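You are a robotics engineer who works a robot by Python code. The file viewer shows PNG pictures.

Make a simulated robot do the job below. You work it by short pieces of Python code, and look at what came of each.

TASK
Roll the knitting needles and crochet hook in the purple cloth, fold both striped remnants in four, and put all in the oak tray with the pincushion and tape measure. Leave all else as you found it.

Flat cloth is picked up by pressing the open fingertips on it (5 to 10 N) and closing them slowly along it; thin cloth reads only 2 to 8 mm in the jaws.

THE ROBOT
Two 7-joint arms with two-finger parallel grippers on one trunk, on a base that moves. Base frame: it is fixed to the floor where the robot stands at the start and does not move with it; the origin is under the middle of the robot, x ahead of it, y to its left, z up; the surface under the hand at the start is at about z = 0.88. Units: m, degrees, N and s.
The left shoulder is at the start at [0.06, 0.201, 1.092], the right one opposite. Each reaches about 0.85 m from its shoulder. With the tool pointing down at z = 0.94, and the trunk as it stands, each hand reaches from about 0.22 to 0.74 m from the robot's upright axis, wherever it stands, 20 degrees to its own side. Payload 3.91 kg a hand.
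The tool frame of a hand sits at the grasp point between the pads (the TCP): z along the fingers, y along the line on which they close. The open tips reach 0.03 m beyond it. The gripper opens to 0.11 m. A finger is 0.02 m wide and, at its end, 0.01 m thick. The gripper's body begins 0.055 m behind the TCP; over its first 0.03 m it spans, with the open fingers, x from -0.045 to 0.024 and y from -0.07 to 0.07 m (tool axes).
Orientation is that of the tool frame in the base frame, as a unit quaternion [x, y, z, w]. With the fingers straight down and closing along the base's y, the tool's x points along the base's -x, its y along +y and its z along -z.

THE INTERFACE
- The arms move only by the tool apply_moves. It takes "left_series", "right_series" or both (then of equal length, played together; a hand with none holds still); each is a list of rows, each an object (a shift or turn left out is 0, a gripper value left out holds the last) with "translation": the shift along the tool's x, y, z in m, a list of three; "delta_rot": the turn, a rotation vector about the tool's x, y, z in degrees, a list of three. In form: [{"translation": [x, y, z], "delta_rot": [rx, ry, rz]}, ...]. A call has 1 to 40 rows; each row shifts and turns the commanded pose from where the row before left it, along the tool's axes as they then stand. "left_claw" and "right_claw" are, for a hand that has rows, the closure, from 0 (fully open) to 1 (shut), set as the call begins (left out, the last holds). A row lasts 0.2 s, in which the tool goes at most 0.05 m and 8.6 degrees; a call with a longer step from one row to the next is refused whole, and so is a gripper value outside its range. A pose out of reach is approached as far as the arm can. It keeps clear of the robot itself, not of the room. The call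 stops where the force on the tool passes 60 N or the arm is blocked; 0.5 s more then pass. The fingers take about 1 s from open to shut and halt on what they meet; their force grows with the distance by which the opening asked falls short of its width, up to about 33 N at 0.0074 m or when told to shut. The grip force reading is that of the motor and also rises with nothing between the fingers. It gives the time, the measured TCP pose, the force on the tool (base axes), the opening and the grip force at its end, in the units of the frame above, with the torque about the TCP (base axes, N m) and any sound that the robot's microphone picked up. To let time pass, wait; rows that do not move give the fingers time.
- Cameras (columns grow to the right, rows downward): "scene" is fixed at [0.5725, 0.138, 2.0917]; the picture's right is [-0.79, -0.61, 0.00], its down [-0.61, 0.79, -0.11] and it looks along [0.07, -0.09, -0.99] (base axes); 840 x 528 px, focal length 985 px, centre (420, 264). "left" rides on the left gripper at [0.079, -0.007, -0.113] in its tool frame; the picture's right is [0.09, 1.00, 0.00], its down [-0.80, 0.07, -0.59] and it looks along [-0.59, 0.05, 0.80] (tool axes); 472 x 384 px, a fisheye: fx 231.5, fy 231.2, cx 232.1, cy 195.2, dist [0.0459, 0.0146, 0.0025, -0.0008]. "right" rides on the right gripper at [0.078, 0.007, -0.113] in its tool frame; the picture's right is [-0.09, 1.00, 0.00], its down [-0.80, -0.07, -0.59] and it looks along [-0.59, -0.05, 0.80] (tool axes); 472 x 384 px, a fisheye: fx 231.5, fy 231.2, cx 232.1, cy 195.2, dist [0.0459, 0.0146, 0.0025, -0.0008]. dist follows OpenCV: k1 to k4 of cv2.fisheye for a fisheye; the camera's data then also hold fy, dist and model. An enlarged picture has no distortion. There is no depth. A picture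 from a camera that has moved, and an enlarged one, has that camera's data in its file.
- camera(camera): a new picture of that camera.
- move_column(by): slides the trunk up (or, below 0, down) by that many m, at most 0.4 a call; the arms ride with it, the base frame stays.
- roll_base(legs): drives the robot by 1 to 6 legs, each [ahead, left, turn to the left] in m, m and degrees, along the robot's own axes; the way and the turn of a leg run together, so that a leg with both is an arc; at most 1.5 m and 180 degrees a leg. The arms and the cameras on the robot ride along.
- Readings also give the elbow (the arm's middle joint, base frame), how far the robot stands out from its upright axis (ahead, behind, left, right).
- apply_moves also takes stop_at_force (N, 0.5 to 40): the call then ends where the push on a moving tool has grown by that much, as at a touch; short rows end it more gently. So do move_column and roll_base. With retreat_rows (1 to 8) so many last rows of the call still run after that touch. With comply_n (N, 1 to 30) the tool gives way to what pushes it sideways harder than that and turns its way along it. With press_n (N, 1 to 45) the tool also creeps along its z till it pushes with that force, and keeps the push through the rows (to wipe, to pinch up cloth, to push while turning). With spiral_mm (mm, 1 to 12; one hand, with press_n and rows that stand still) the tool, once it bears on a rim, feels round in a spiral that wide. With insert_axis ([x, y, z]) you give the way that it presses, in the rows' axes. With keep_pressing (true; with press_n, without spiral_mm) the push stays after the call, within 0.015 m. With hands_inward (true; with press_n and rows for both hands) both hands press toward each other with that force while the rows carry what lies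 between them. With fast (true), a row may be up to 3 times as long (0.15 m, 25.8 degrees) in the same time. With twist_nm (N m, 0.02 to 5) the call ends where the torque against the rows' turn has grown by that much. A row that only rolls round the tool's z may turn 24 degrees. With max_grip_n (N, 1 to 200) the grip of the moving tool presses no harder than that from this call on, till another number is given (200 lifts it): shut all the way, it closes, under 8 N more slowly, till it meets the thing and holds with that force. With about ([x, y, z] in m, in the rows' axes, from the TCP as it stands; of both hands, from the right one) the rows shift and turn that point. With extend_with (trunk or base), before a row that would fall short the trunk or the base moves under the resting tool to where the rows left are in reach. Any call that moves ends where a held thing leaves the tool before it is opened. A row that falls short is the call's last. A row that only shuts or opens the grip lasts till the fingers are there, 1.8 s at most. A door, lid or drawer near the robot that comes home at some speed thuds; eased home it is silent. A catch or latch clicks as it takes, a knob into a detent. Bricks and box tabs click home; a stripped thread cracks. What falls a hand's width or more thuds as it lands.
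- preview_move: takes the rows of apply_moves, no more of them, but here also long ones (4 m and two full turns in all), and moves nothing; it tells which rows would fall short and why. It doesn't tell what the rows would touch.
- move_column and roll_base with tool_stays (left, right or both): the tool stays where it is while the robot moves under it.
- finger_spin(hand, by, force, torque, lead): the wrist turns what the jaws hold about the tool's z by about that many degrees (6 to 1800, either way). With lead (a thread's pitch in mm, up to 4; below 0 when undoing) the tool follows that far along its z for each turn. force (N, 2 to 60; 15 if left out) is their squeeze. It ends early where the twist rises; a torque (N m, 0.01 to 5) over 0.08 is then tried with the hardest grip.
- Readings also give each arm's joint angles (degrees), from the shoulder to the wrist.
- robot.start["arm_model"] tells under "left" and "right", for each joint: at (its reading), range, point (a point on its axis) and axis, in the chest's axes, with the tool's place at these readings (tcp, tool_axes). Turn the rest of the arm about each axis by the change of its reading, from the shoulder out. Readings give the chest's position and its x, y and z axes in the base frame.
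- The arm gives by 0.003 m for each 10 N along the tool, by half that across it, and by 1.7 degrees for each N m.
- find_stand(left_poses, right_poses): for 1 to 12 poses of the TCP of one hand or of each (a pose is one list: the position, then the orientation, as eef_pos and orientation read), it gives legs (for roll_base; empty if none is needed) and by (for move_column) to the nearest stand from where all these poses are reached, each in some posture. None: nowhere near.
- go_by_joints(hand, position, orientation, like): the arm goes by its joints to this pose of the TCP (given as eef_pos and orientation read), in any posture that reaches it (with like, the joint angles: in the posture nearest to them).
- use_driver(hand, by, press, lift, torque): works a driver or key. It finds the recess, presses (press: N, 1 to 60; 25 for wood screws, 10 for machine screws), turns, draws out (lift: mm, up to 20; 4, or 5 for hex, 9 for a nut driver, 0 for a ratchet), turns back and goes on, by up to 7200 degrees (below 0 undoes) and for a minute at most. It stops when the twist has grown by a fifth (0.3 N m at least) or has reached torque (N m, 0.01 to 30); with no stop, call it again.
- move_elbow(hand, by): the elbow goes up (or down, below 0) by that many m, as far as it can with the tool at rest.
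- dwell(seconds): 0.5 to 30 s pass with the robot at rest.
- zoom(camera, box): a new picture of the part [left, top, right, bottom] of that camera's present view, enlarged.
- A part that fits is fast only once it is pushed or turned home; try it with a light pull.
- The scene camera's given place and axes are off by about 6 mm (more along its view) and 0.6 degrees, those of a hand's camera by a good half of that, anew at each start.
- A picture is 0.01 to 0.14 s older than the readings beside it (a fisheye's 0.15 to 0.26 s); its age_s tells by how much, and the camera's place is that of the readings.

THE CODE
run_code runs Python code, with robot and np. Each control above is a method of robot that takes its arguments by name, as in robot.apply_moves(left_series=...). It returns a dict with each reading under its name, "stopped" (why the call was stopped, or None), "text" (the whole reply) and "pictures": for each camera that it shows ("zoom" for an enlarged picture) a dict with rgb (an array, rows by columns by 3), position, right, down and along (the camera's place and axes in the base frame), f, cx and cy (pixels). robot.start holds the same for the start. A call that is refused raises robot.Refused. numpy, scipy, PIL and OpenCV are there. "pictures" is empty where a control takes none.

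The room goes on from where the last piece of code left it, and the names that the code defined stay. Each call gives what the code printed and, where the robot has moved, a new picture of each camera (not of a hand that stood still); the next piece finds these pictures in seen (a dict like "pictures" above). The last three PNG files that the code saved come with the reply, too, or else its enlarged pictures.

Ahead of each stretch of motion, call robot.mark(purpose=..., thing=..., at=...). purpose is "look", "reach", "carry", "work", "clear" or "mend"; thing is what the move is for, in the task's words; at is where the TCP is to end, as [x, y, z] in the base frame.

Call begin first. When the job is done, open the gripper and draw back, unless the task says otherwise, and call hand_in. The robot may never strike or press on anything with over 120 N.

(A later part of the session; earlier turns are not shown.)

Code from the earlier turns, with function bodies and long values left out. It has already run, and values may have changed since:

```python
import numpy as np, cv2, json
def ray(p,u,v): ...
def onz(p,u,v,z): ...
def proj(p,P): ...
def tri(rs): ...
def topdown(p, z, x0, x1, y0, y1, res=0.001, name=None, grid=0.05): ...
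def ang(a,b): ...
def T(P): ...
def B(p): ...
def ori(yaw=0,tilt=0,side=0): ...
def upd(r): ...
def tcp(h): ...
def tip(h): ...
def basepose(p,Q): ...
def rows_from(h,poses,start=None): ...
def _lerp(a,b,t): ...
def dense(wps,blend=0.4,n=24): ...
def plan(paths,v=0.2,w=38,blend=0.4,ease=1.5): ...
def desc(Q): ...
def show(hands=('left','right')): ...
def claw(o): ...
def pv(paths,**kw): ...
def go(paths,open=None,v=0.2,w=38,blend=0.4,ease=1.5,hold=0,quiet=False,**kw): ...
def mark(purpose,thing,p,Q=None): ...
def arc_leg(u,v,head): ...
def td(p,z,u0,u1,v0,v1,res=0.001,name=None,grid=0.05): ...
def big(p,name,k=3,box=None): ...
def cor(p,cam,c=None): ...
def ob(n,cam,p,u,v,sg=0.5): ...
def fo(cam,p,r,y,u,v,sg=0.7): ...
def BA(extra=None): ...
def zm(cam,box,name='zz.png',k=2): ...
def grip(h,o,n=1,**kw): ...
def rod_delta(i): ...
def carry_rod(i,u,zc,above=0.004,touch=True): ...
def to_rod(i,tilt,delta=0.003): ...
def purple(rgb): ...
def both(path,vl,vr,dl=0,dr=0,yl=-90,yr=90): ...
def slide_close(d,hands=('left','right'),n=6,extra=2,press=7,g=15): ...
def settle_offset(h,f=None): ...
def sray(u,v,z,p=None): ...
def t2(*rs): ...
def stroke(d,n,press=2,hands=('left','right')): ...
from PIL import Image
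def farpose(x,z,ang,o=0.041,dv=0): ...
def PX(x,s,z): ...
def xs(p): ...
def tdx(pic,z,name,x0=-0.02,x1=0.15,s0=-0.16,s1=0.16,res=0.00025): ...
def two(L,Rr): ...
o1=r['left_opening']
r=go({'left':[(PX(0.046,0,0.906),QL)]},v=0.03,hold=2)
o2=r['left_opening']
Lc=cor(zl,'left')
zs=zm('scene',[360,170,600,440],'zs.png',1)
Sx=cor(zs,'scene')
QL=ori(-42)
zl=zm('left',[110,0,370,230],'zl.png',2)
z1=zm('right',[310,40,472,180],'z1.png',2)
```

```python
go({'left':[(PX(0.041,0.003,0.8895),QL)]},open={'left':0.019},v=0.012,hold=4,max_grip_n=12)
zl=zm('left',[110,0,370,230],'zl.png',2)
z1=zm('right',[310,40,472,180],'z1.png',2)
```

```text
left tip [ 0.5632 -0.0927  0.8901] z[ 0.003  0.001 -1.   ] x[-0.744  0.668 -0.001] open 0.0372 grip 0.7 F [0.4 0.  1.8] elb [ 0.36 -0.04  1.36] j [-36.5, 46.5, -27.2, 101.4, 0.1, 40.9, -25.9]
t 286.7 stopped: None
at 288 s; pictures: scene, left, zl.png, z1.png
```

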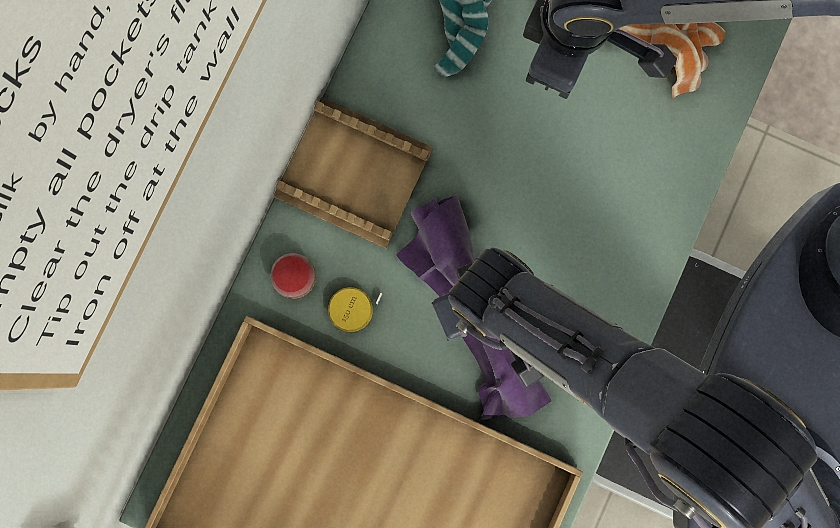

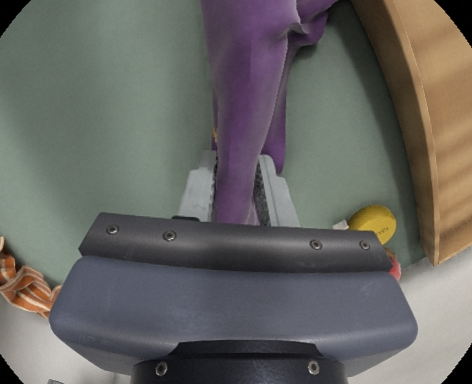

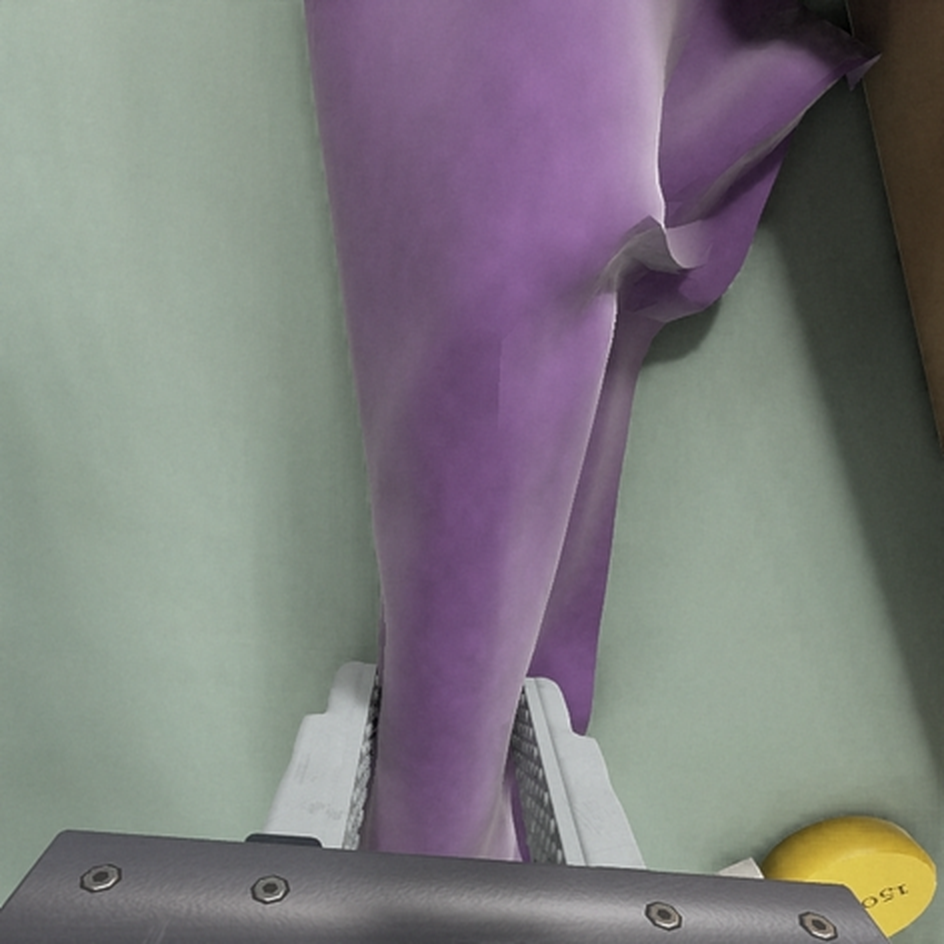

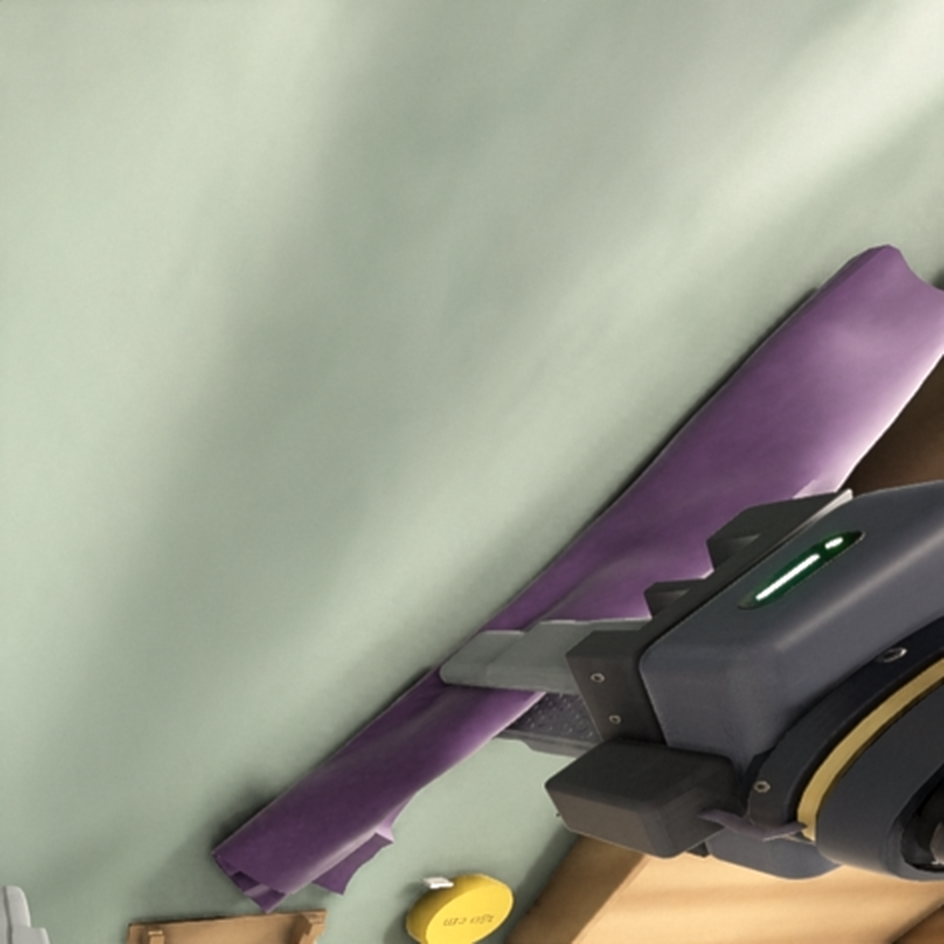

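```python
r=upd(robot.dwell(seconds=0.5));show(['left'])
zl=zm('left',[180,90,300,200],'zl.png',2)
z1=zm('right',[370,60,472,160],'z1.png',2)
zs=zm('scene',[360,170,600,440],'zs.png',1)
```

```text
left tip [ 0.5639 -0.0932  0.8933] z[ 0.004 -0.002 -1.   ] x[-0.744  0.668 -0.004] open 0.0191 grip 3.2 F [-0.5  0.6  9.5] elb [ 0.36 -0.03  1.36] j [-36.4, 46.2, -27.1, 101.1, 0.1, 41.5, -25.9]
t 291.4 stopped: None
at 293 s; pictures: scene, left, zl.png, z1.png, zs.png
```

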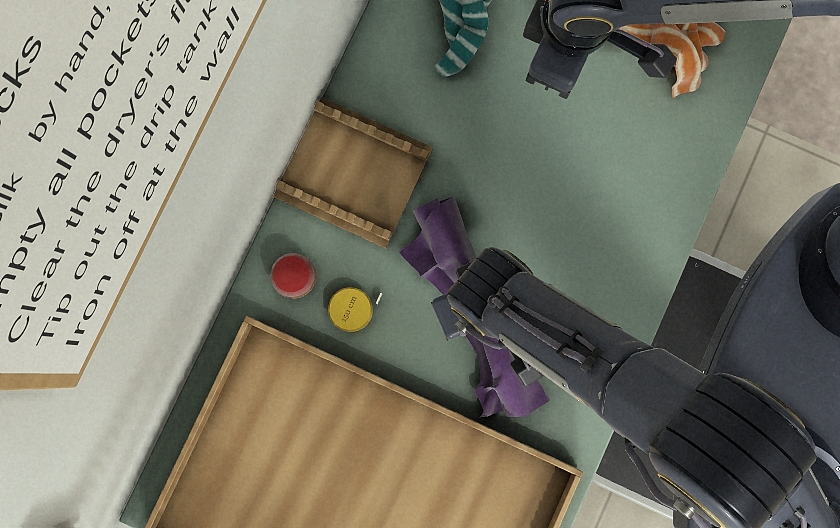

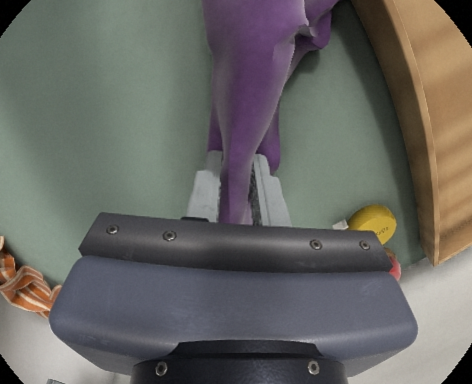

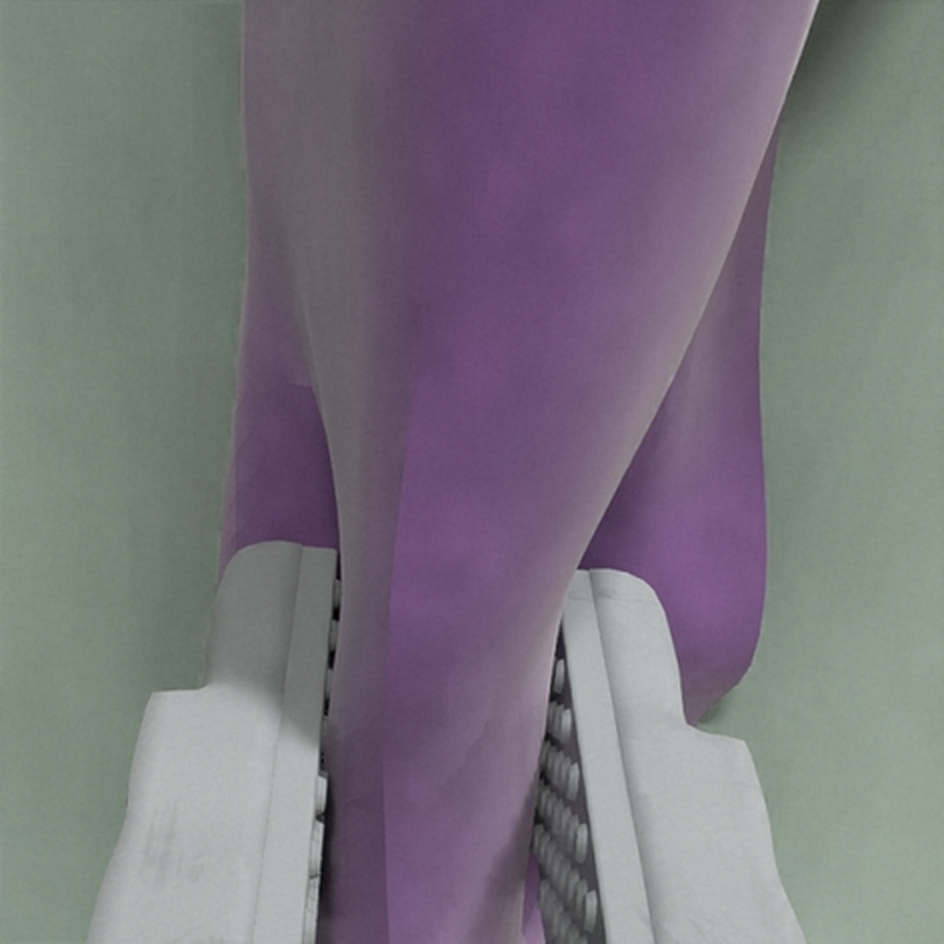

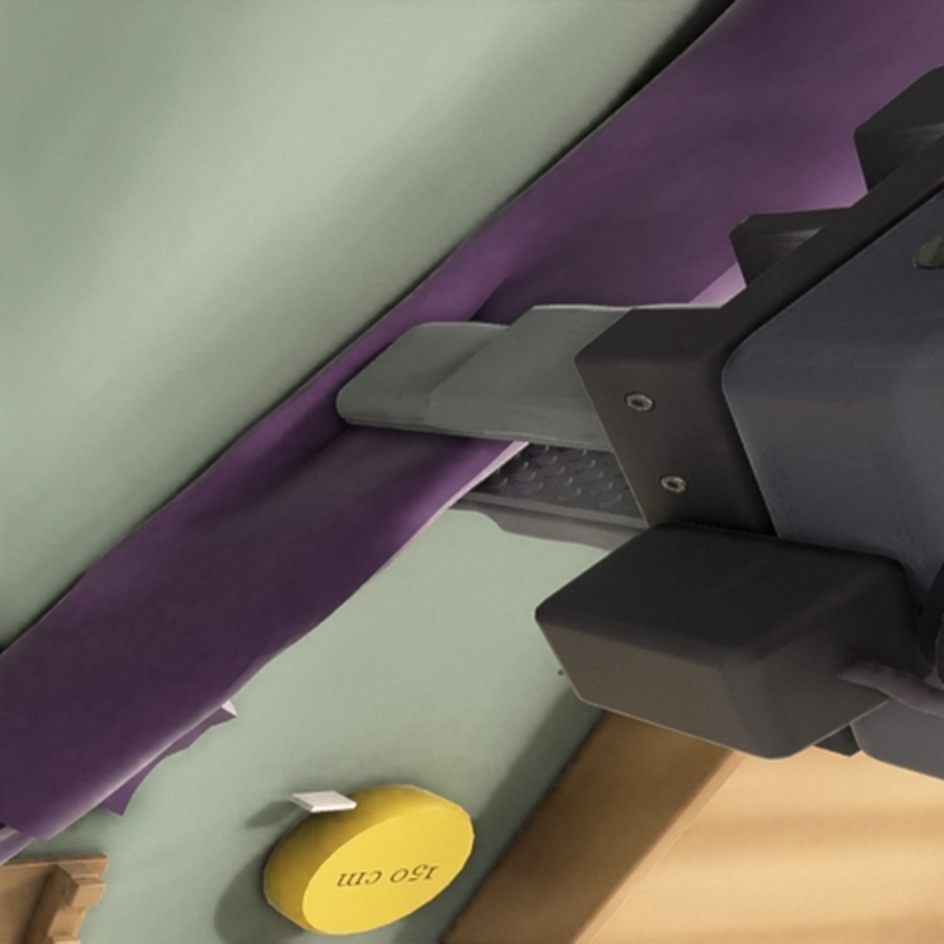

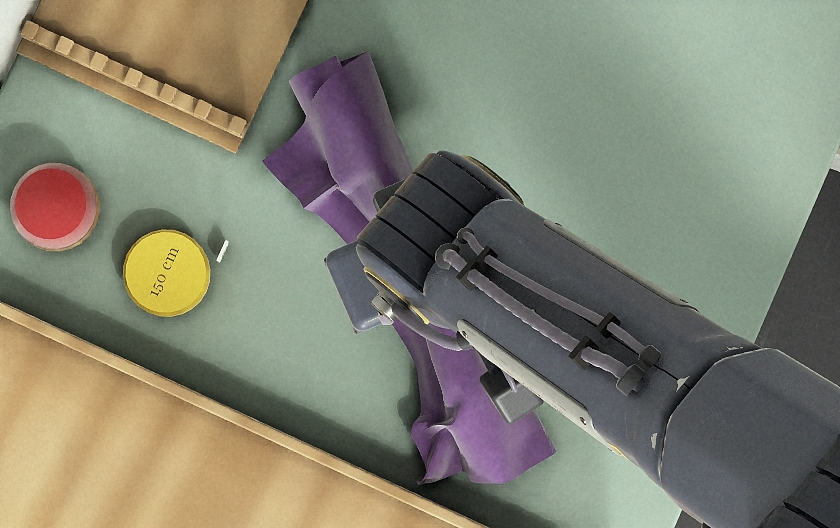

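```python
r=go({'left':[(PX(0.041,0.003,0.8975),QL)]},open={'left':0.0},v=0.015,hold=4,max_grip_n=25)
r=upd(robot.dwell(seconds=0.5));show(['left'])
zl=zm('left',[110,0,370,230],'zl.png',2)
z1=zm('right',[310,40,472,180],'z1.png',2)
zs=zm('scene',[360,170,600,440],'zs.png',1)
```

```text
left tip [ 0.5632 -0.0924  0.8941] z[-0.001 -0.002 -1.   ] x[-0.74   0.672 -0.001] open 0.0144 grip 22.9 F [-0.2 -0.4  1.4] elb [ 0.36 -0.03  1.36] j [-36.4, 46.0, -27.0, 101.1, -0.1, 41.9, -26.1]
t 297.6 stopped: None
left tip [ 0.5633 -0.0923  0.8941] z[-0.001 -0.002 -1.   ] x[-0.74   0.672 -0.001] open 0.0144 grip 22.7 F [-0.3 -0.3  1.6] elb [ 0.36 -0.03  1.36] j [-36.4, 46.0, -27.0, 101.1, -0.1, 41.9, -26.1]
t 298.4 stopped: None
at 301 s; pictures: scene, left, zl.png, z1.png, zs.png
```

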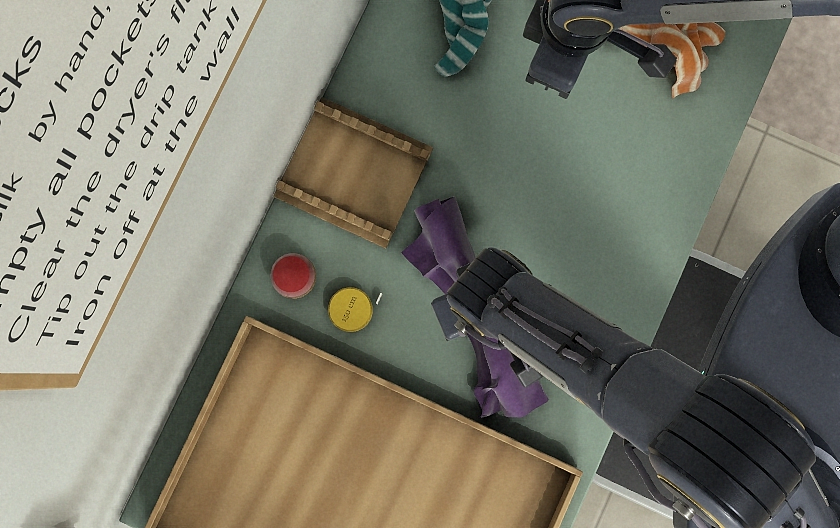

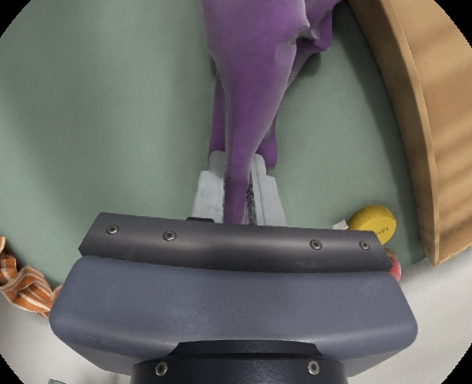

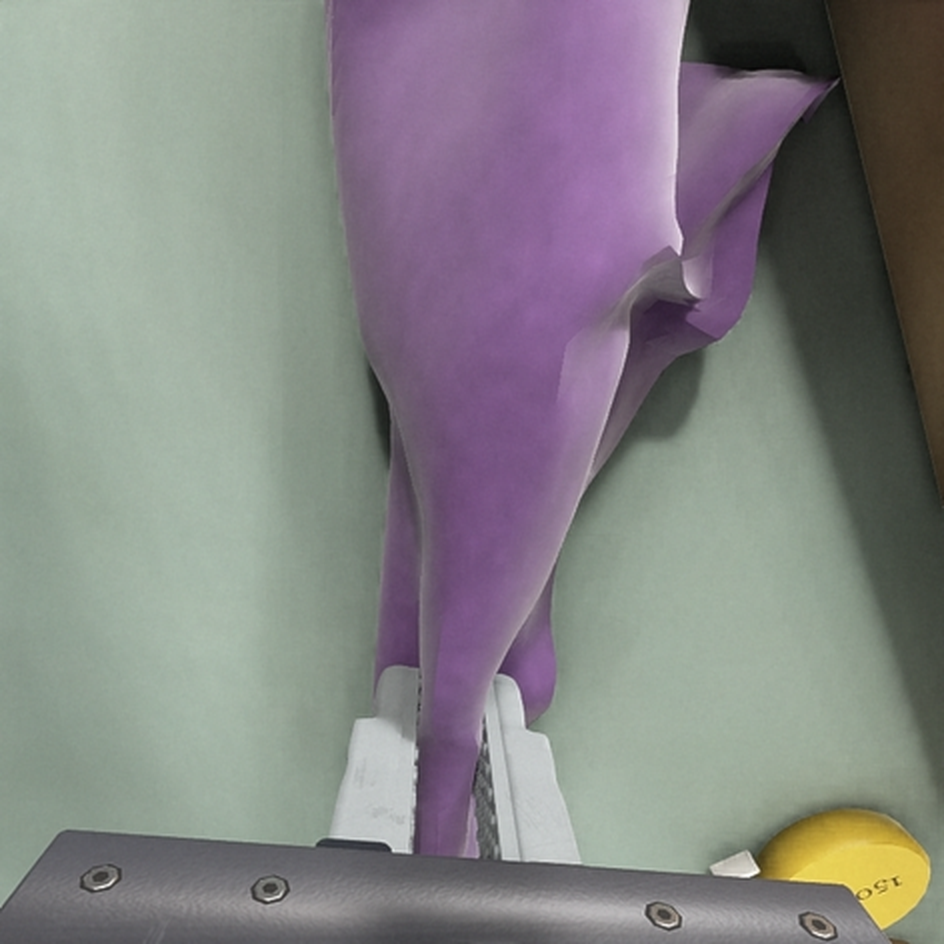

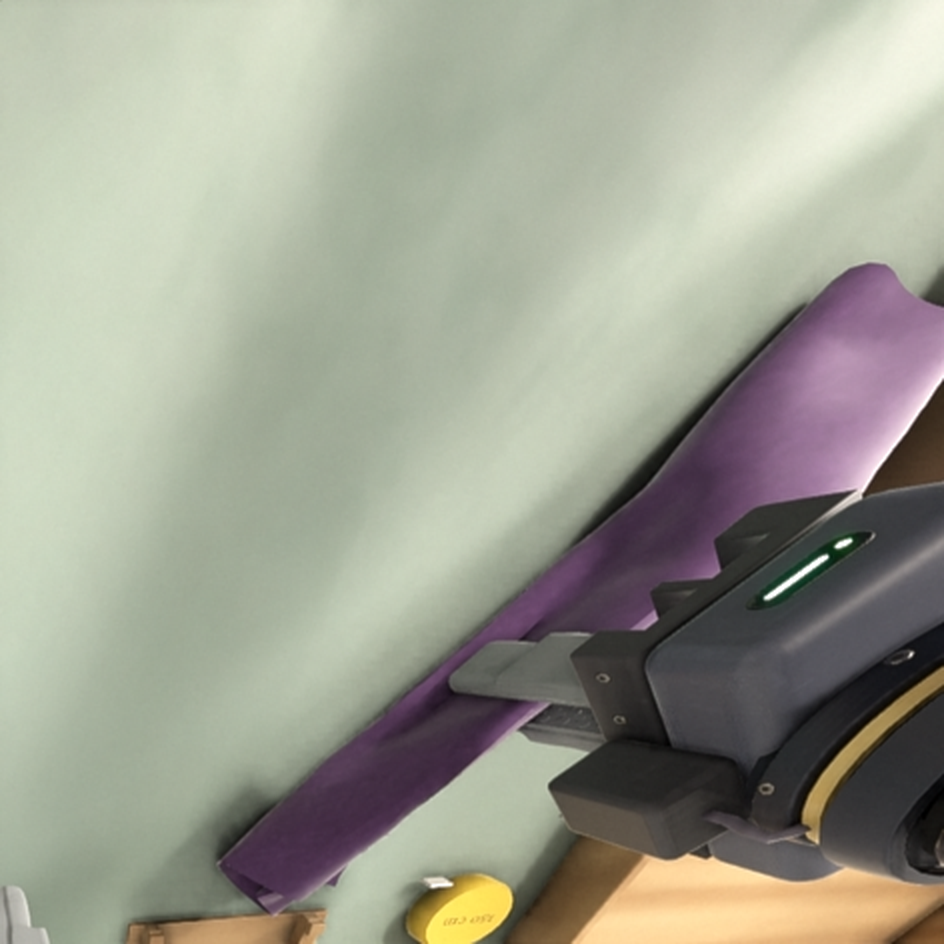

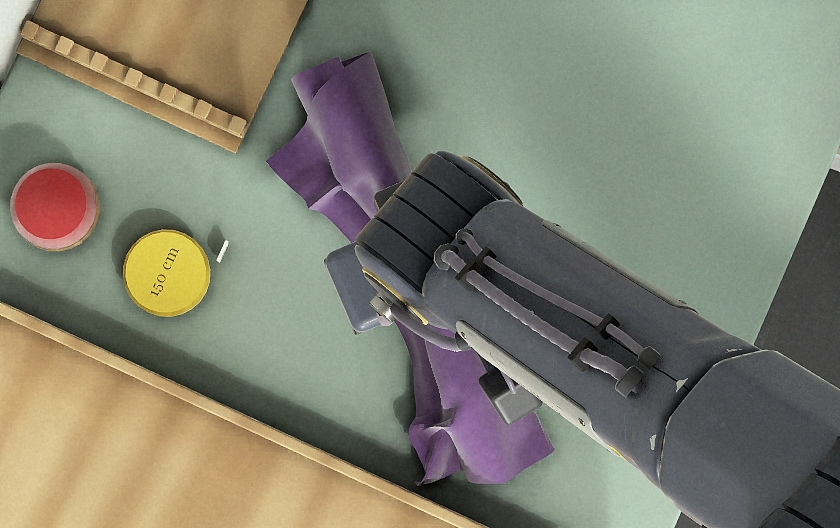

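```python
mark('carry','purple roll',[0.54,0.255,0.905],ori(0))
r=go({'left':[([0.555,-0.092,0.912],ori(-36)),([0.538,-0.075,0.918],ori(-8))]},v=0.08,w=22)
if not r['stopped'] and r['left_opening']>0.0125 and r['left_gripper_force']>15 and r['left_ft_force'][2]<-0.8:
    pL=[([0.54,-0.05,0.944],ori(-2)),([0.54,0.03,0.946],ori(0)),([0.54,0.09,0.944],ori(0)),([0.54,0.15,0.917],ori(0)),([0.54,0.22,0.912],ori(0)),([0.54,0.25,0.908],ori(0))]
    go({'left':pL},v=0.08,w=22)
zl=zm('left',[110,0,400,230],'zl.png',2);Lc=cor(zl,'left')
```

```text
left tip [ 0.5376 -0.0748  0.9177] z[-0.006  0.003 -1.   ] x[-0.991  0.135  0.006] open 0.0144 grip 22.4 F [ 0.1  0.2 -1.3] elb [ 0.33 -0.05  1.38] j [-45.4, 42.6, -38.6, 106.8, 8.0, 43.0, 0.1]
t 303.3 stopped: None
left tip [0.5416 0.2498 0.9071] z[ 0.006 -0.003 -1.   ] x[-1.    -0.001 -0.006] open 0.0144 grip 22.5 F [ 0.2 -0.  -1.1] elb [0.35 0.11 1.36] j [-1.0, 34.0, -41.0, 95.0, 6.9, 46.6, -36.8]
t 309.2 stopped: None
at 309 s; pictures: scene, left, zl.png
```

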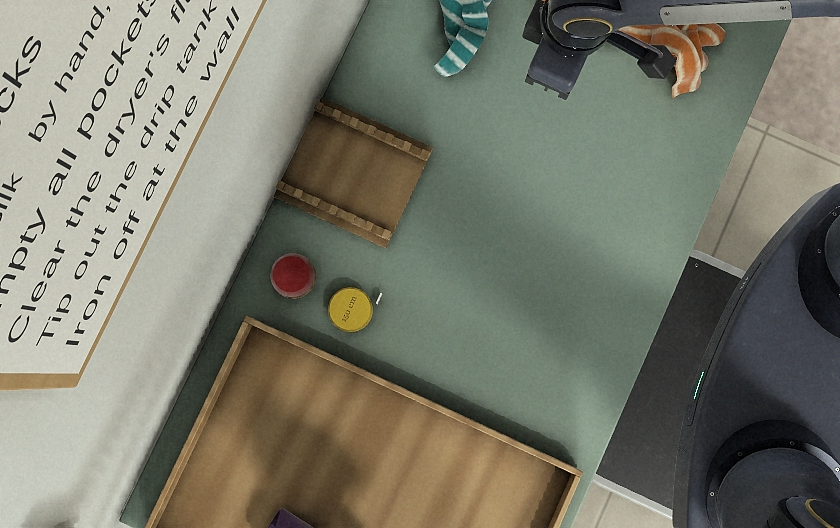

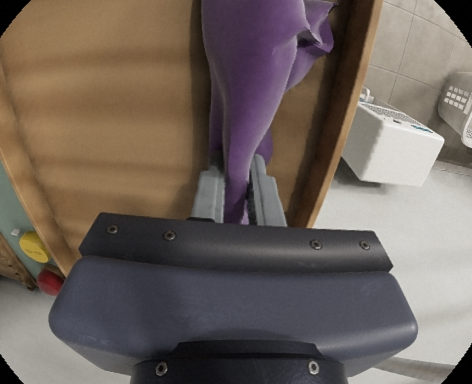

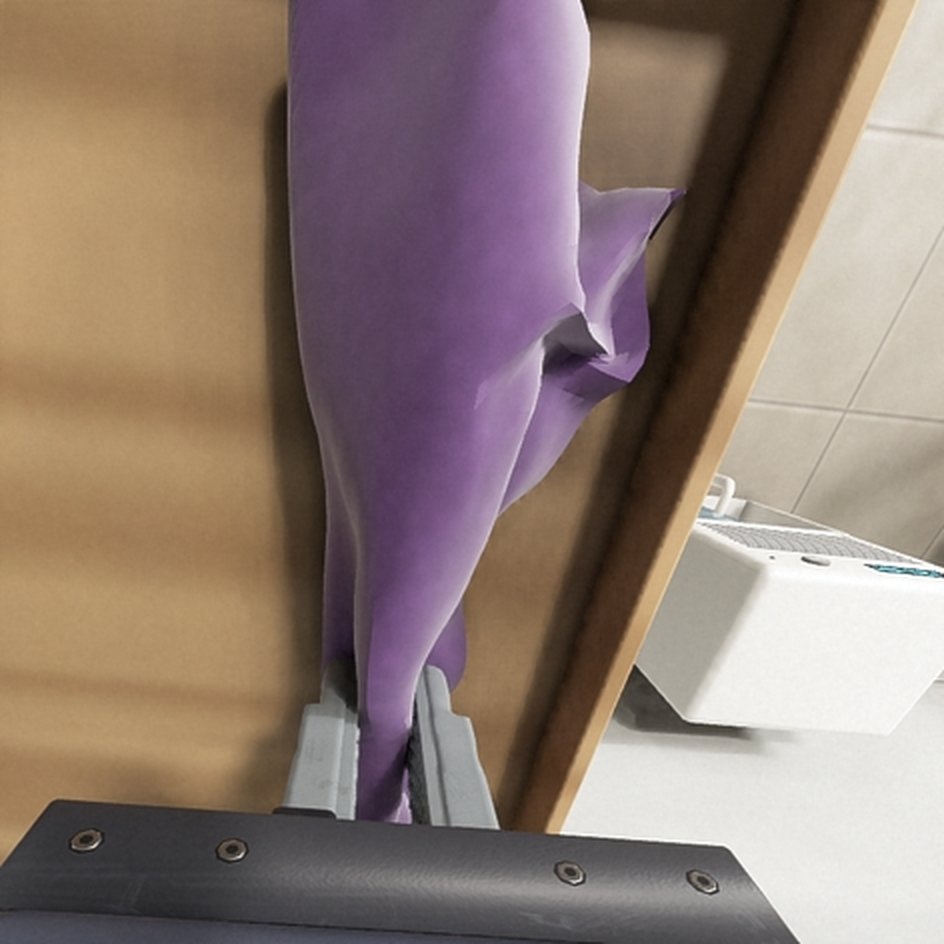

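```python
Lf=cor(robot.camera(camera='left')['pictures']['left'],'left')
a=td(Lf,0.888,0.38,0.62,0.18,0.36,res=0.0003,grid=0.02)
b=td(Lf,0.914,0.38,0.62,0.18,0.36,res=0.0003,grid=0.02)
Image.fromarray(np.hstack([a,b])).save('m.png')
z1=zm('right',[380,60,472,200],'z1.png',2)
zs=zm('scene',[230,470,350,528],'zs.png',1)
```

```text
at 309 s; pictures: m.png, z1.png, zs.png
```

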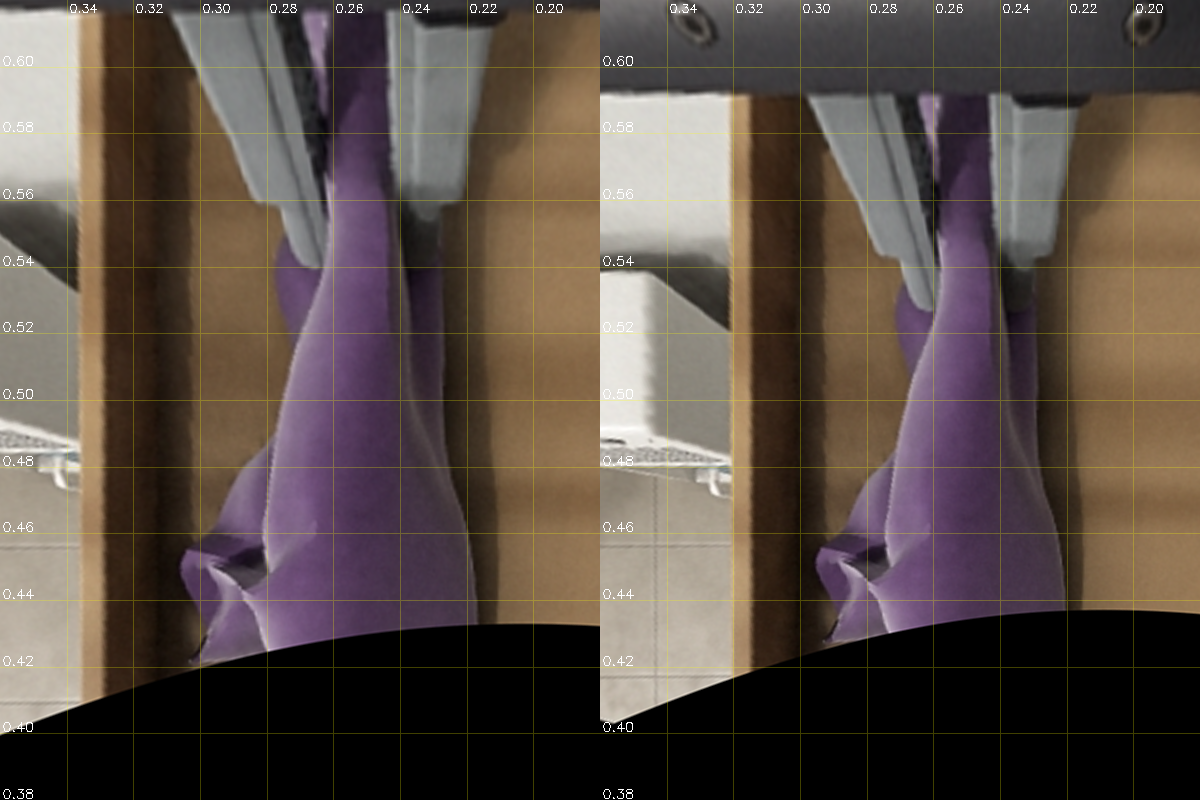

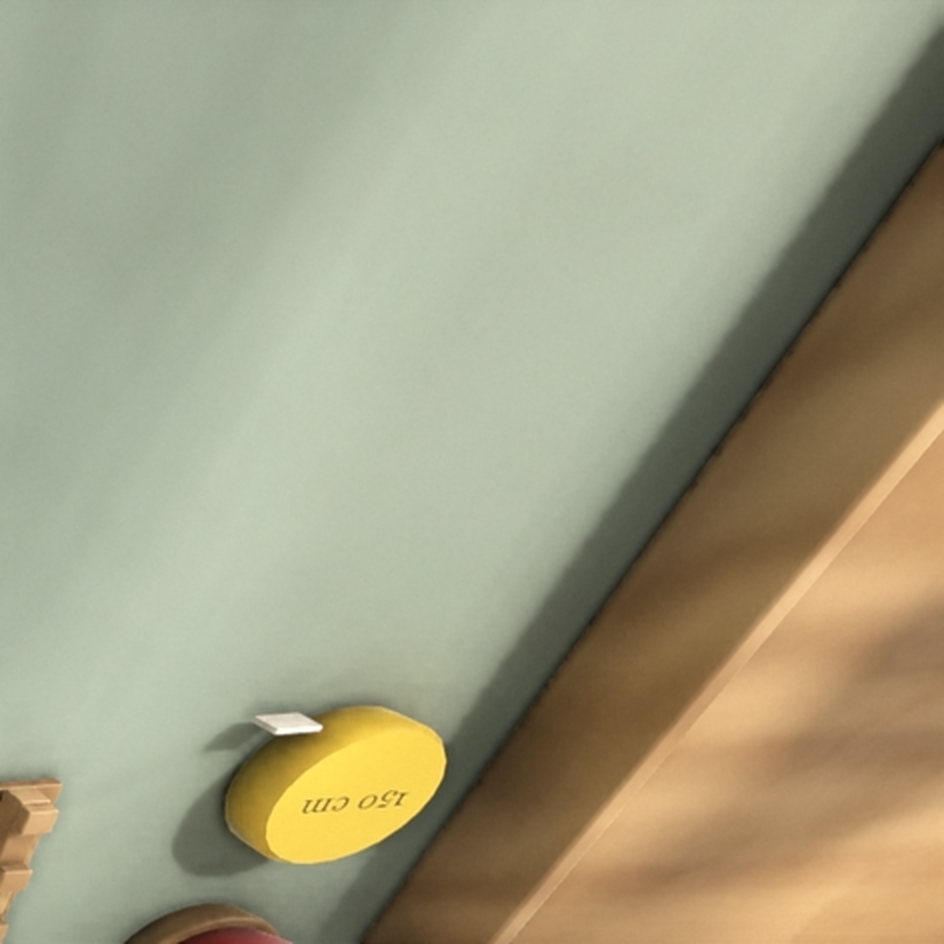

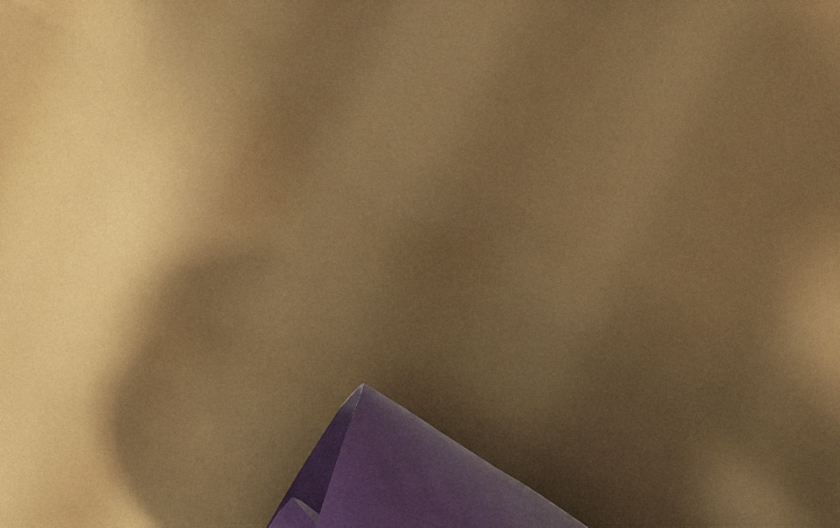

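```python
mark('carry','purple roll',[0.54,0.264,0.904],ori(0,0,-30))
go({'left':[([0.54,0.256,0.904],ori(0,0,-10)),([0.54,0.264,0.905],ori(0,0,-30))]},v=0.03,w=25)
zl=zm('left',[110,0,400,230],'zl0.png',2)
mark('clear','purple roll',[0.54,0.265,0.98],ori(0))
go({'left':[([0.54,0.268,0.906],ori(0,0,-5))]},open={'left':0.05},v=0.03,w=25,hold=1,max_grip_n=30)
zl=zm('left',[110,0,400,230],'zl.png',2)
```

```text
left tip [0.5403 0.2648 0.9053] z[ 0.    -0.5   -0.866] x[-1.     0.001 -0.001] open 0.0143 grip 22.5 F [ 0.1 -0.2 -0.2] elb [0.37 0.2  1.3 ] j [25.2, 41.5, -28.2, 74.3, 25.7, 77.0, -56.3]
t 311.2 stopped: None
left tip [0.5396 0.2676 0.9059] z[-0.002 -0.086 -0.996] x[-1.    -0.001  0.002] open 0.0503 grip 0.2 F [ 0.1  0.3 -0.1] elb [0.36 0.14 1.35] j [6.0, 34.7, -38.1, 90.1, 10.8, 52.2, -43.0]
t 313.2 stopped: None
at 314 s; pictures: scene, left, zl0.png, zl.png
```

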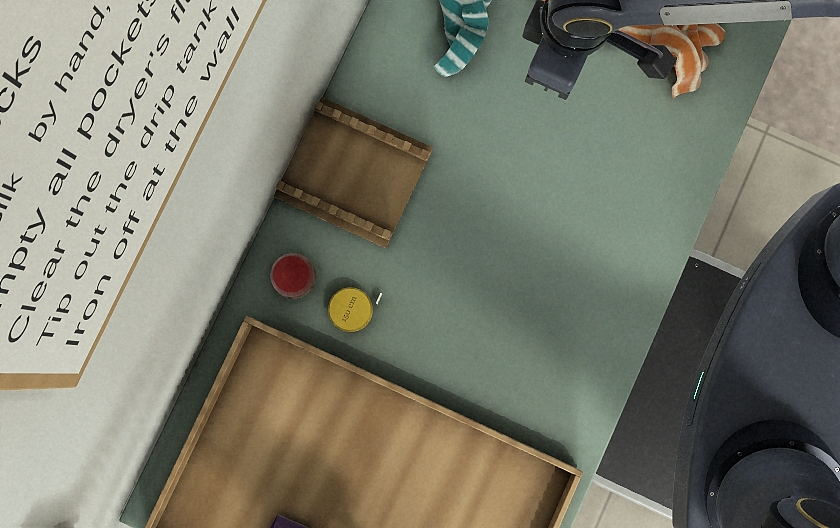

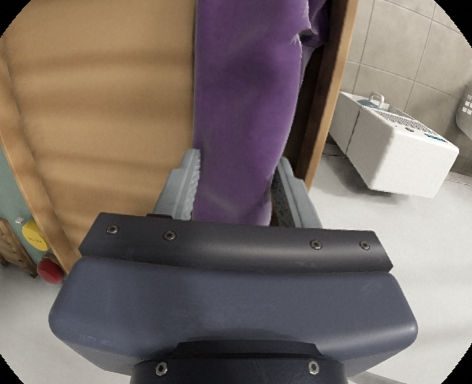

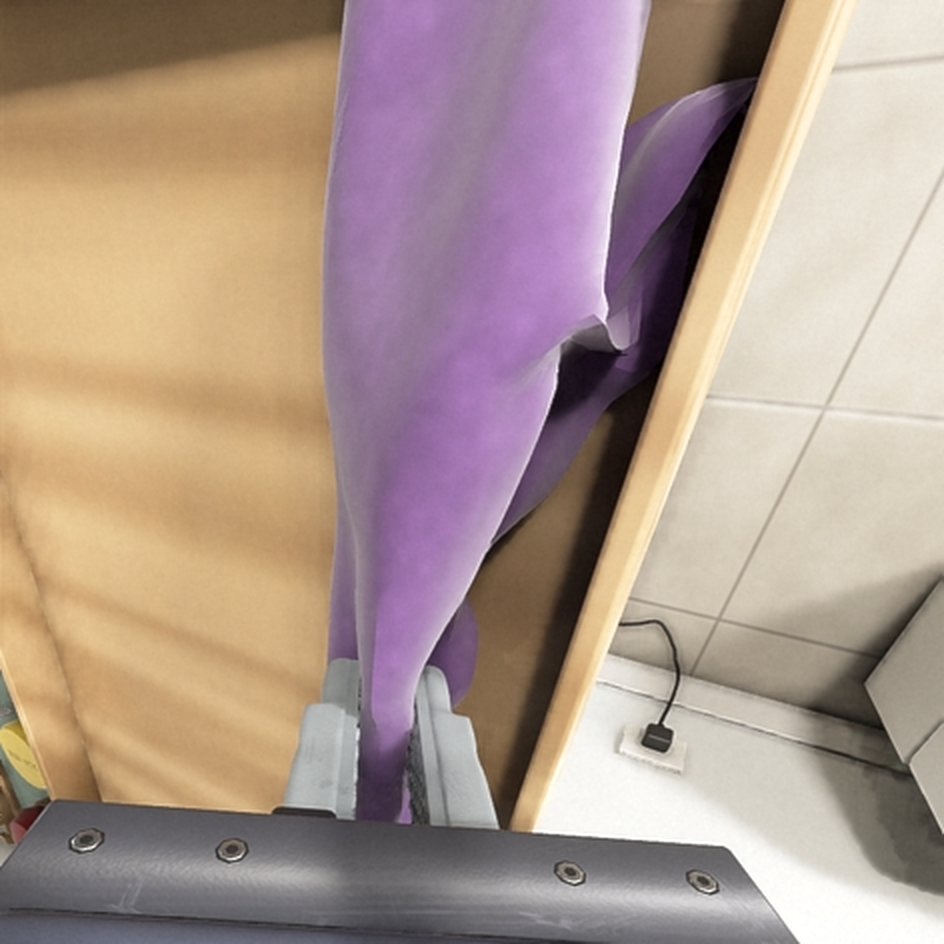

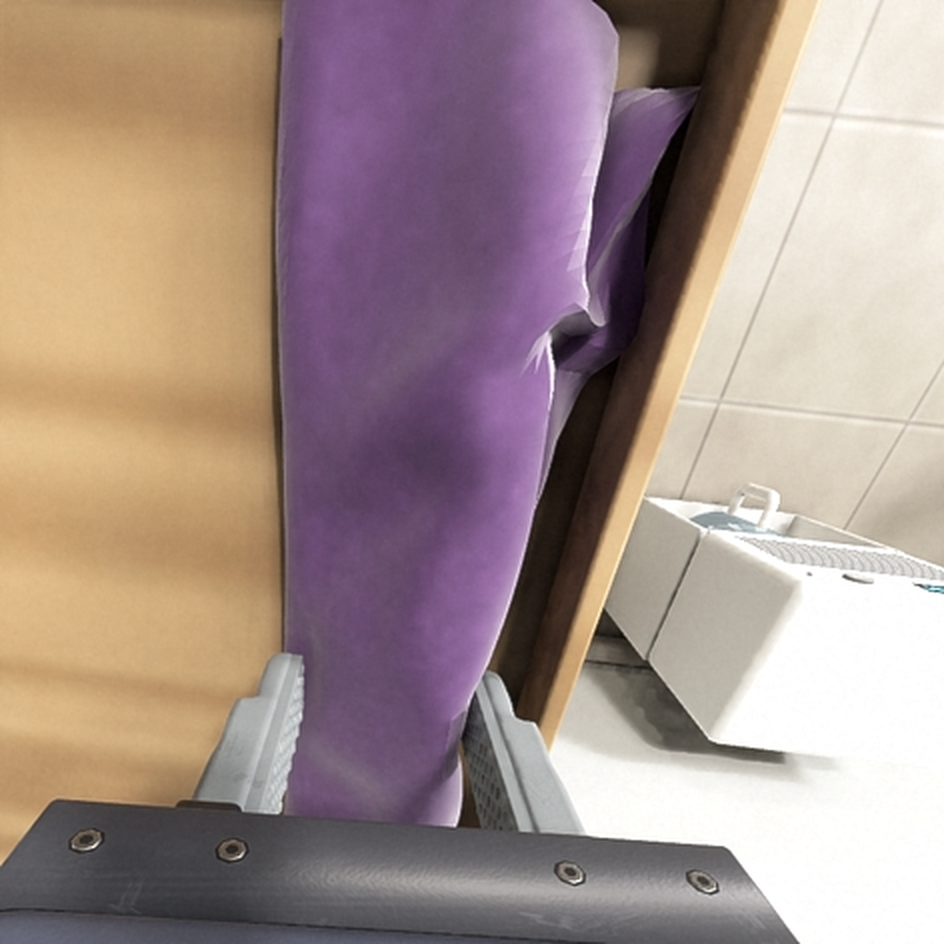

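```python
mark('clear','purple roll',[0.60,0.19,1.03],ori(0))
go({'left':[([0.54,0.269,0.945],ori(0,0,-3)),([0.60,0.19,1.03],ori(0))]},open={'left':0.056},v=0.12)
zl=zm('left',[220,10,400,210],'zl.png',2);Lc=cor(zl,'left')
td(Lc,0.90,0.37,0.72,0.17,0.35,res=0.0003,grid=0.02,name='m.png');
```

```text
left tip [0.5999 0.1891 1.0297] z[-0.002 -0.002 -1.   ] x[-1.    -0.001  0.002] open 0.0563 grip 0.1 F [-0.   0.3 -0.3] elb [0.33 0.08 1.38] j [-15.8, 30.5, -43.5, 80.9, 2.1, 68.2, -22.6]
t 316.4 stopped: None
at 316 s; pictures: scene, left, zl.png, m.png
```

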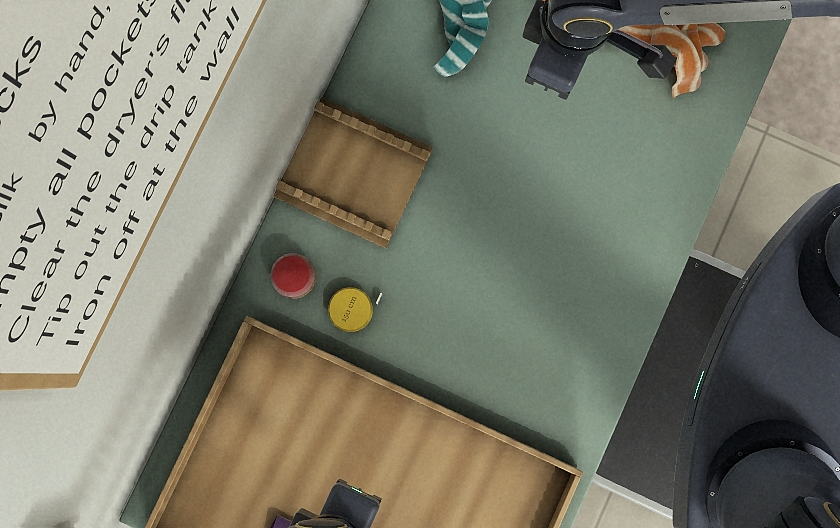

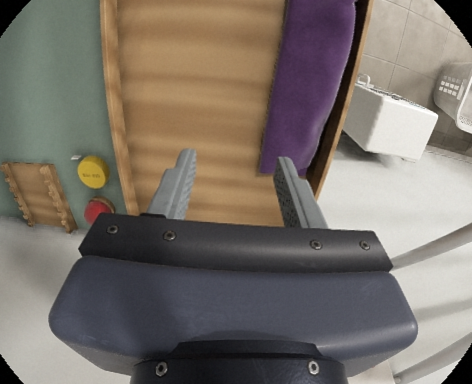

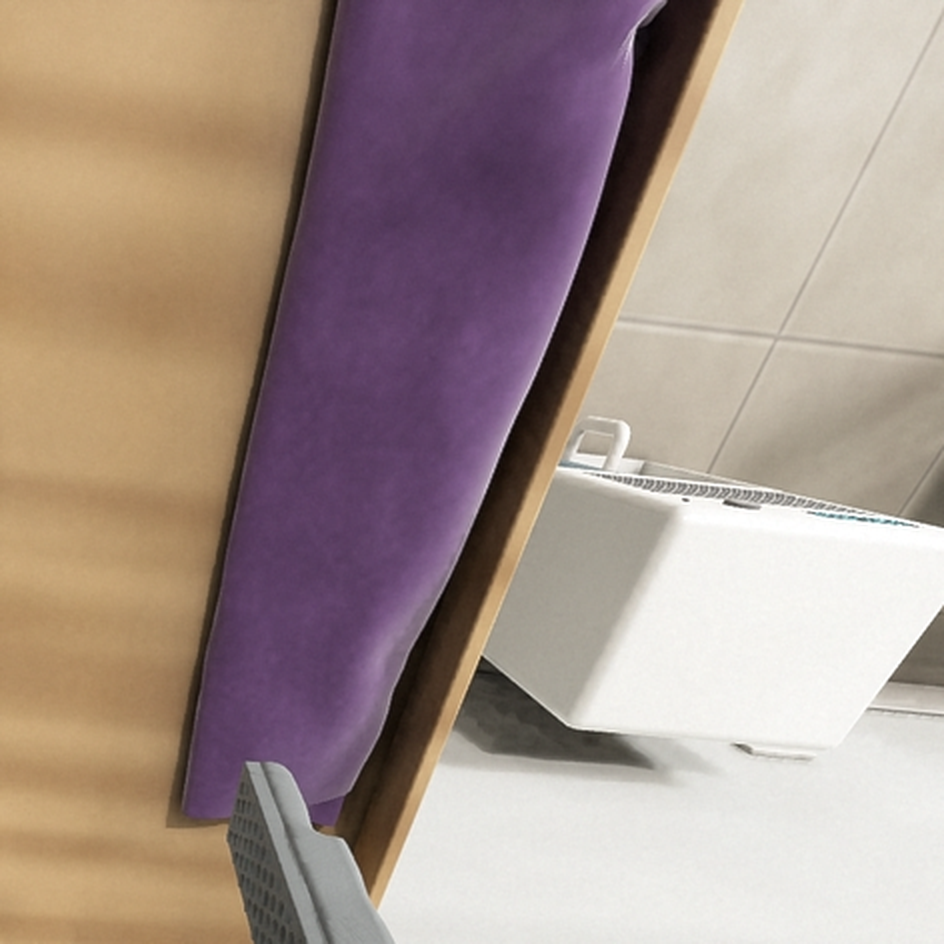

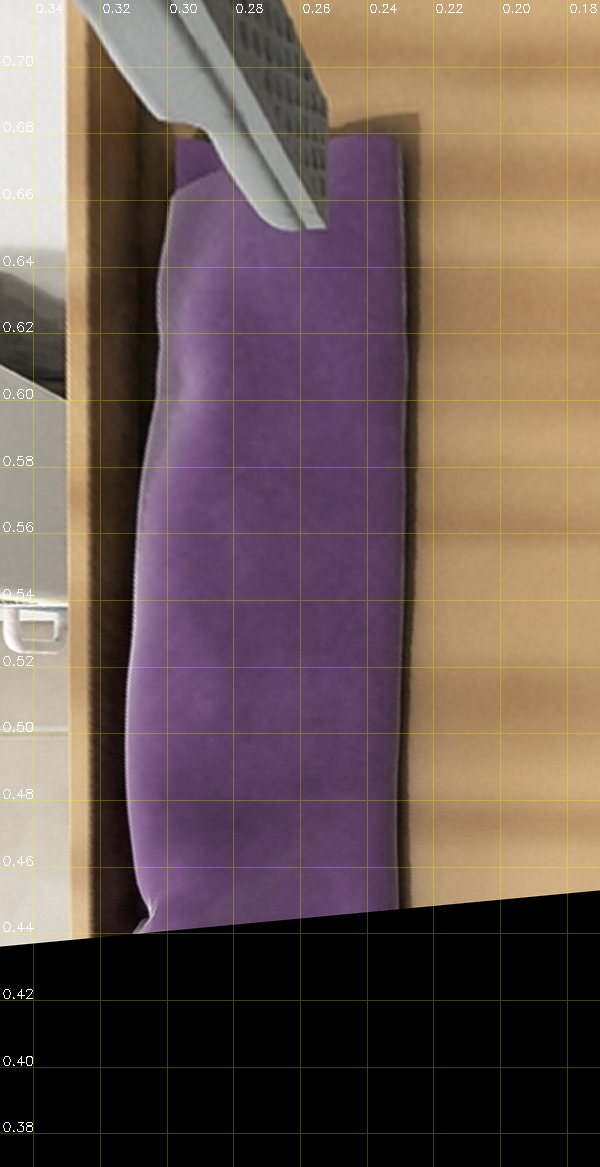

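```python
zo=zm('right',[30,0,200,180],'z2.png',2);zo1=cor(zo,'right')
zt=zm('right',[95,160,260,245],'z3.png',2);zt1=cor(zt,'right')
zs=zm('scene',[620,0,760,110],'zs.png',1);So=cor(zs,'scene')
```

```text
at 316 s; pictures: z2.png, z3.png, zs.png
```

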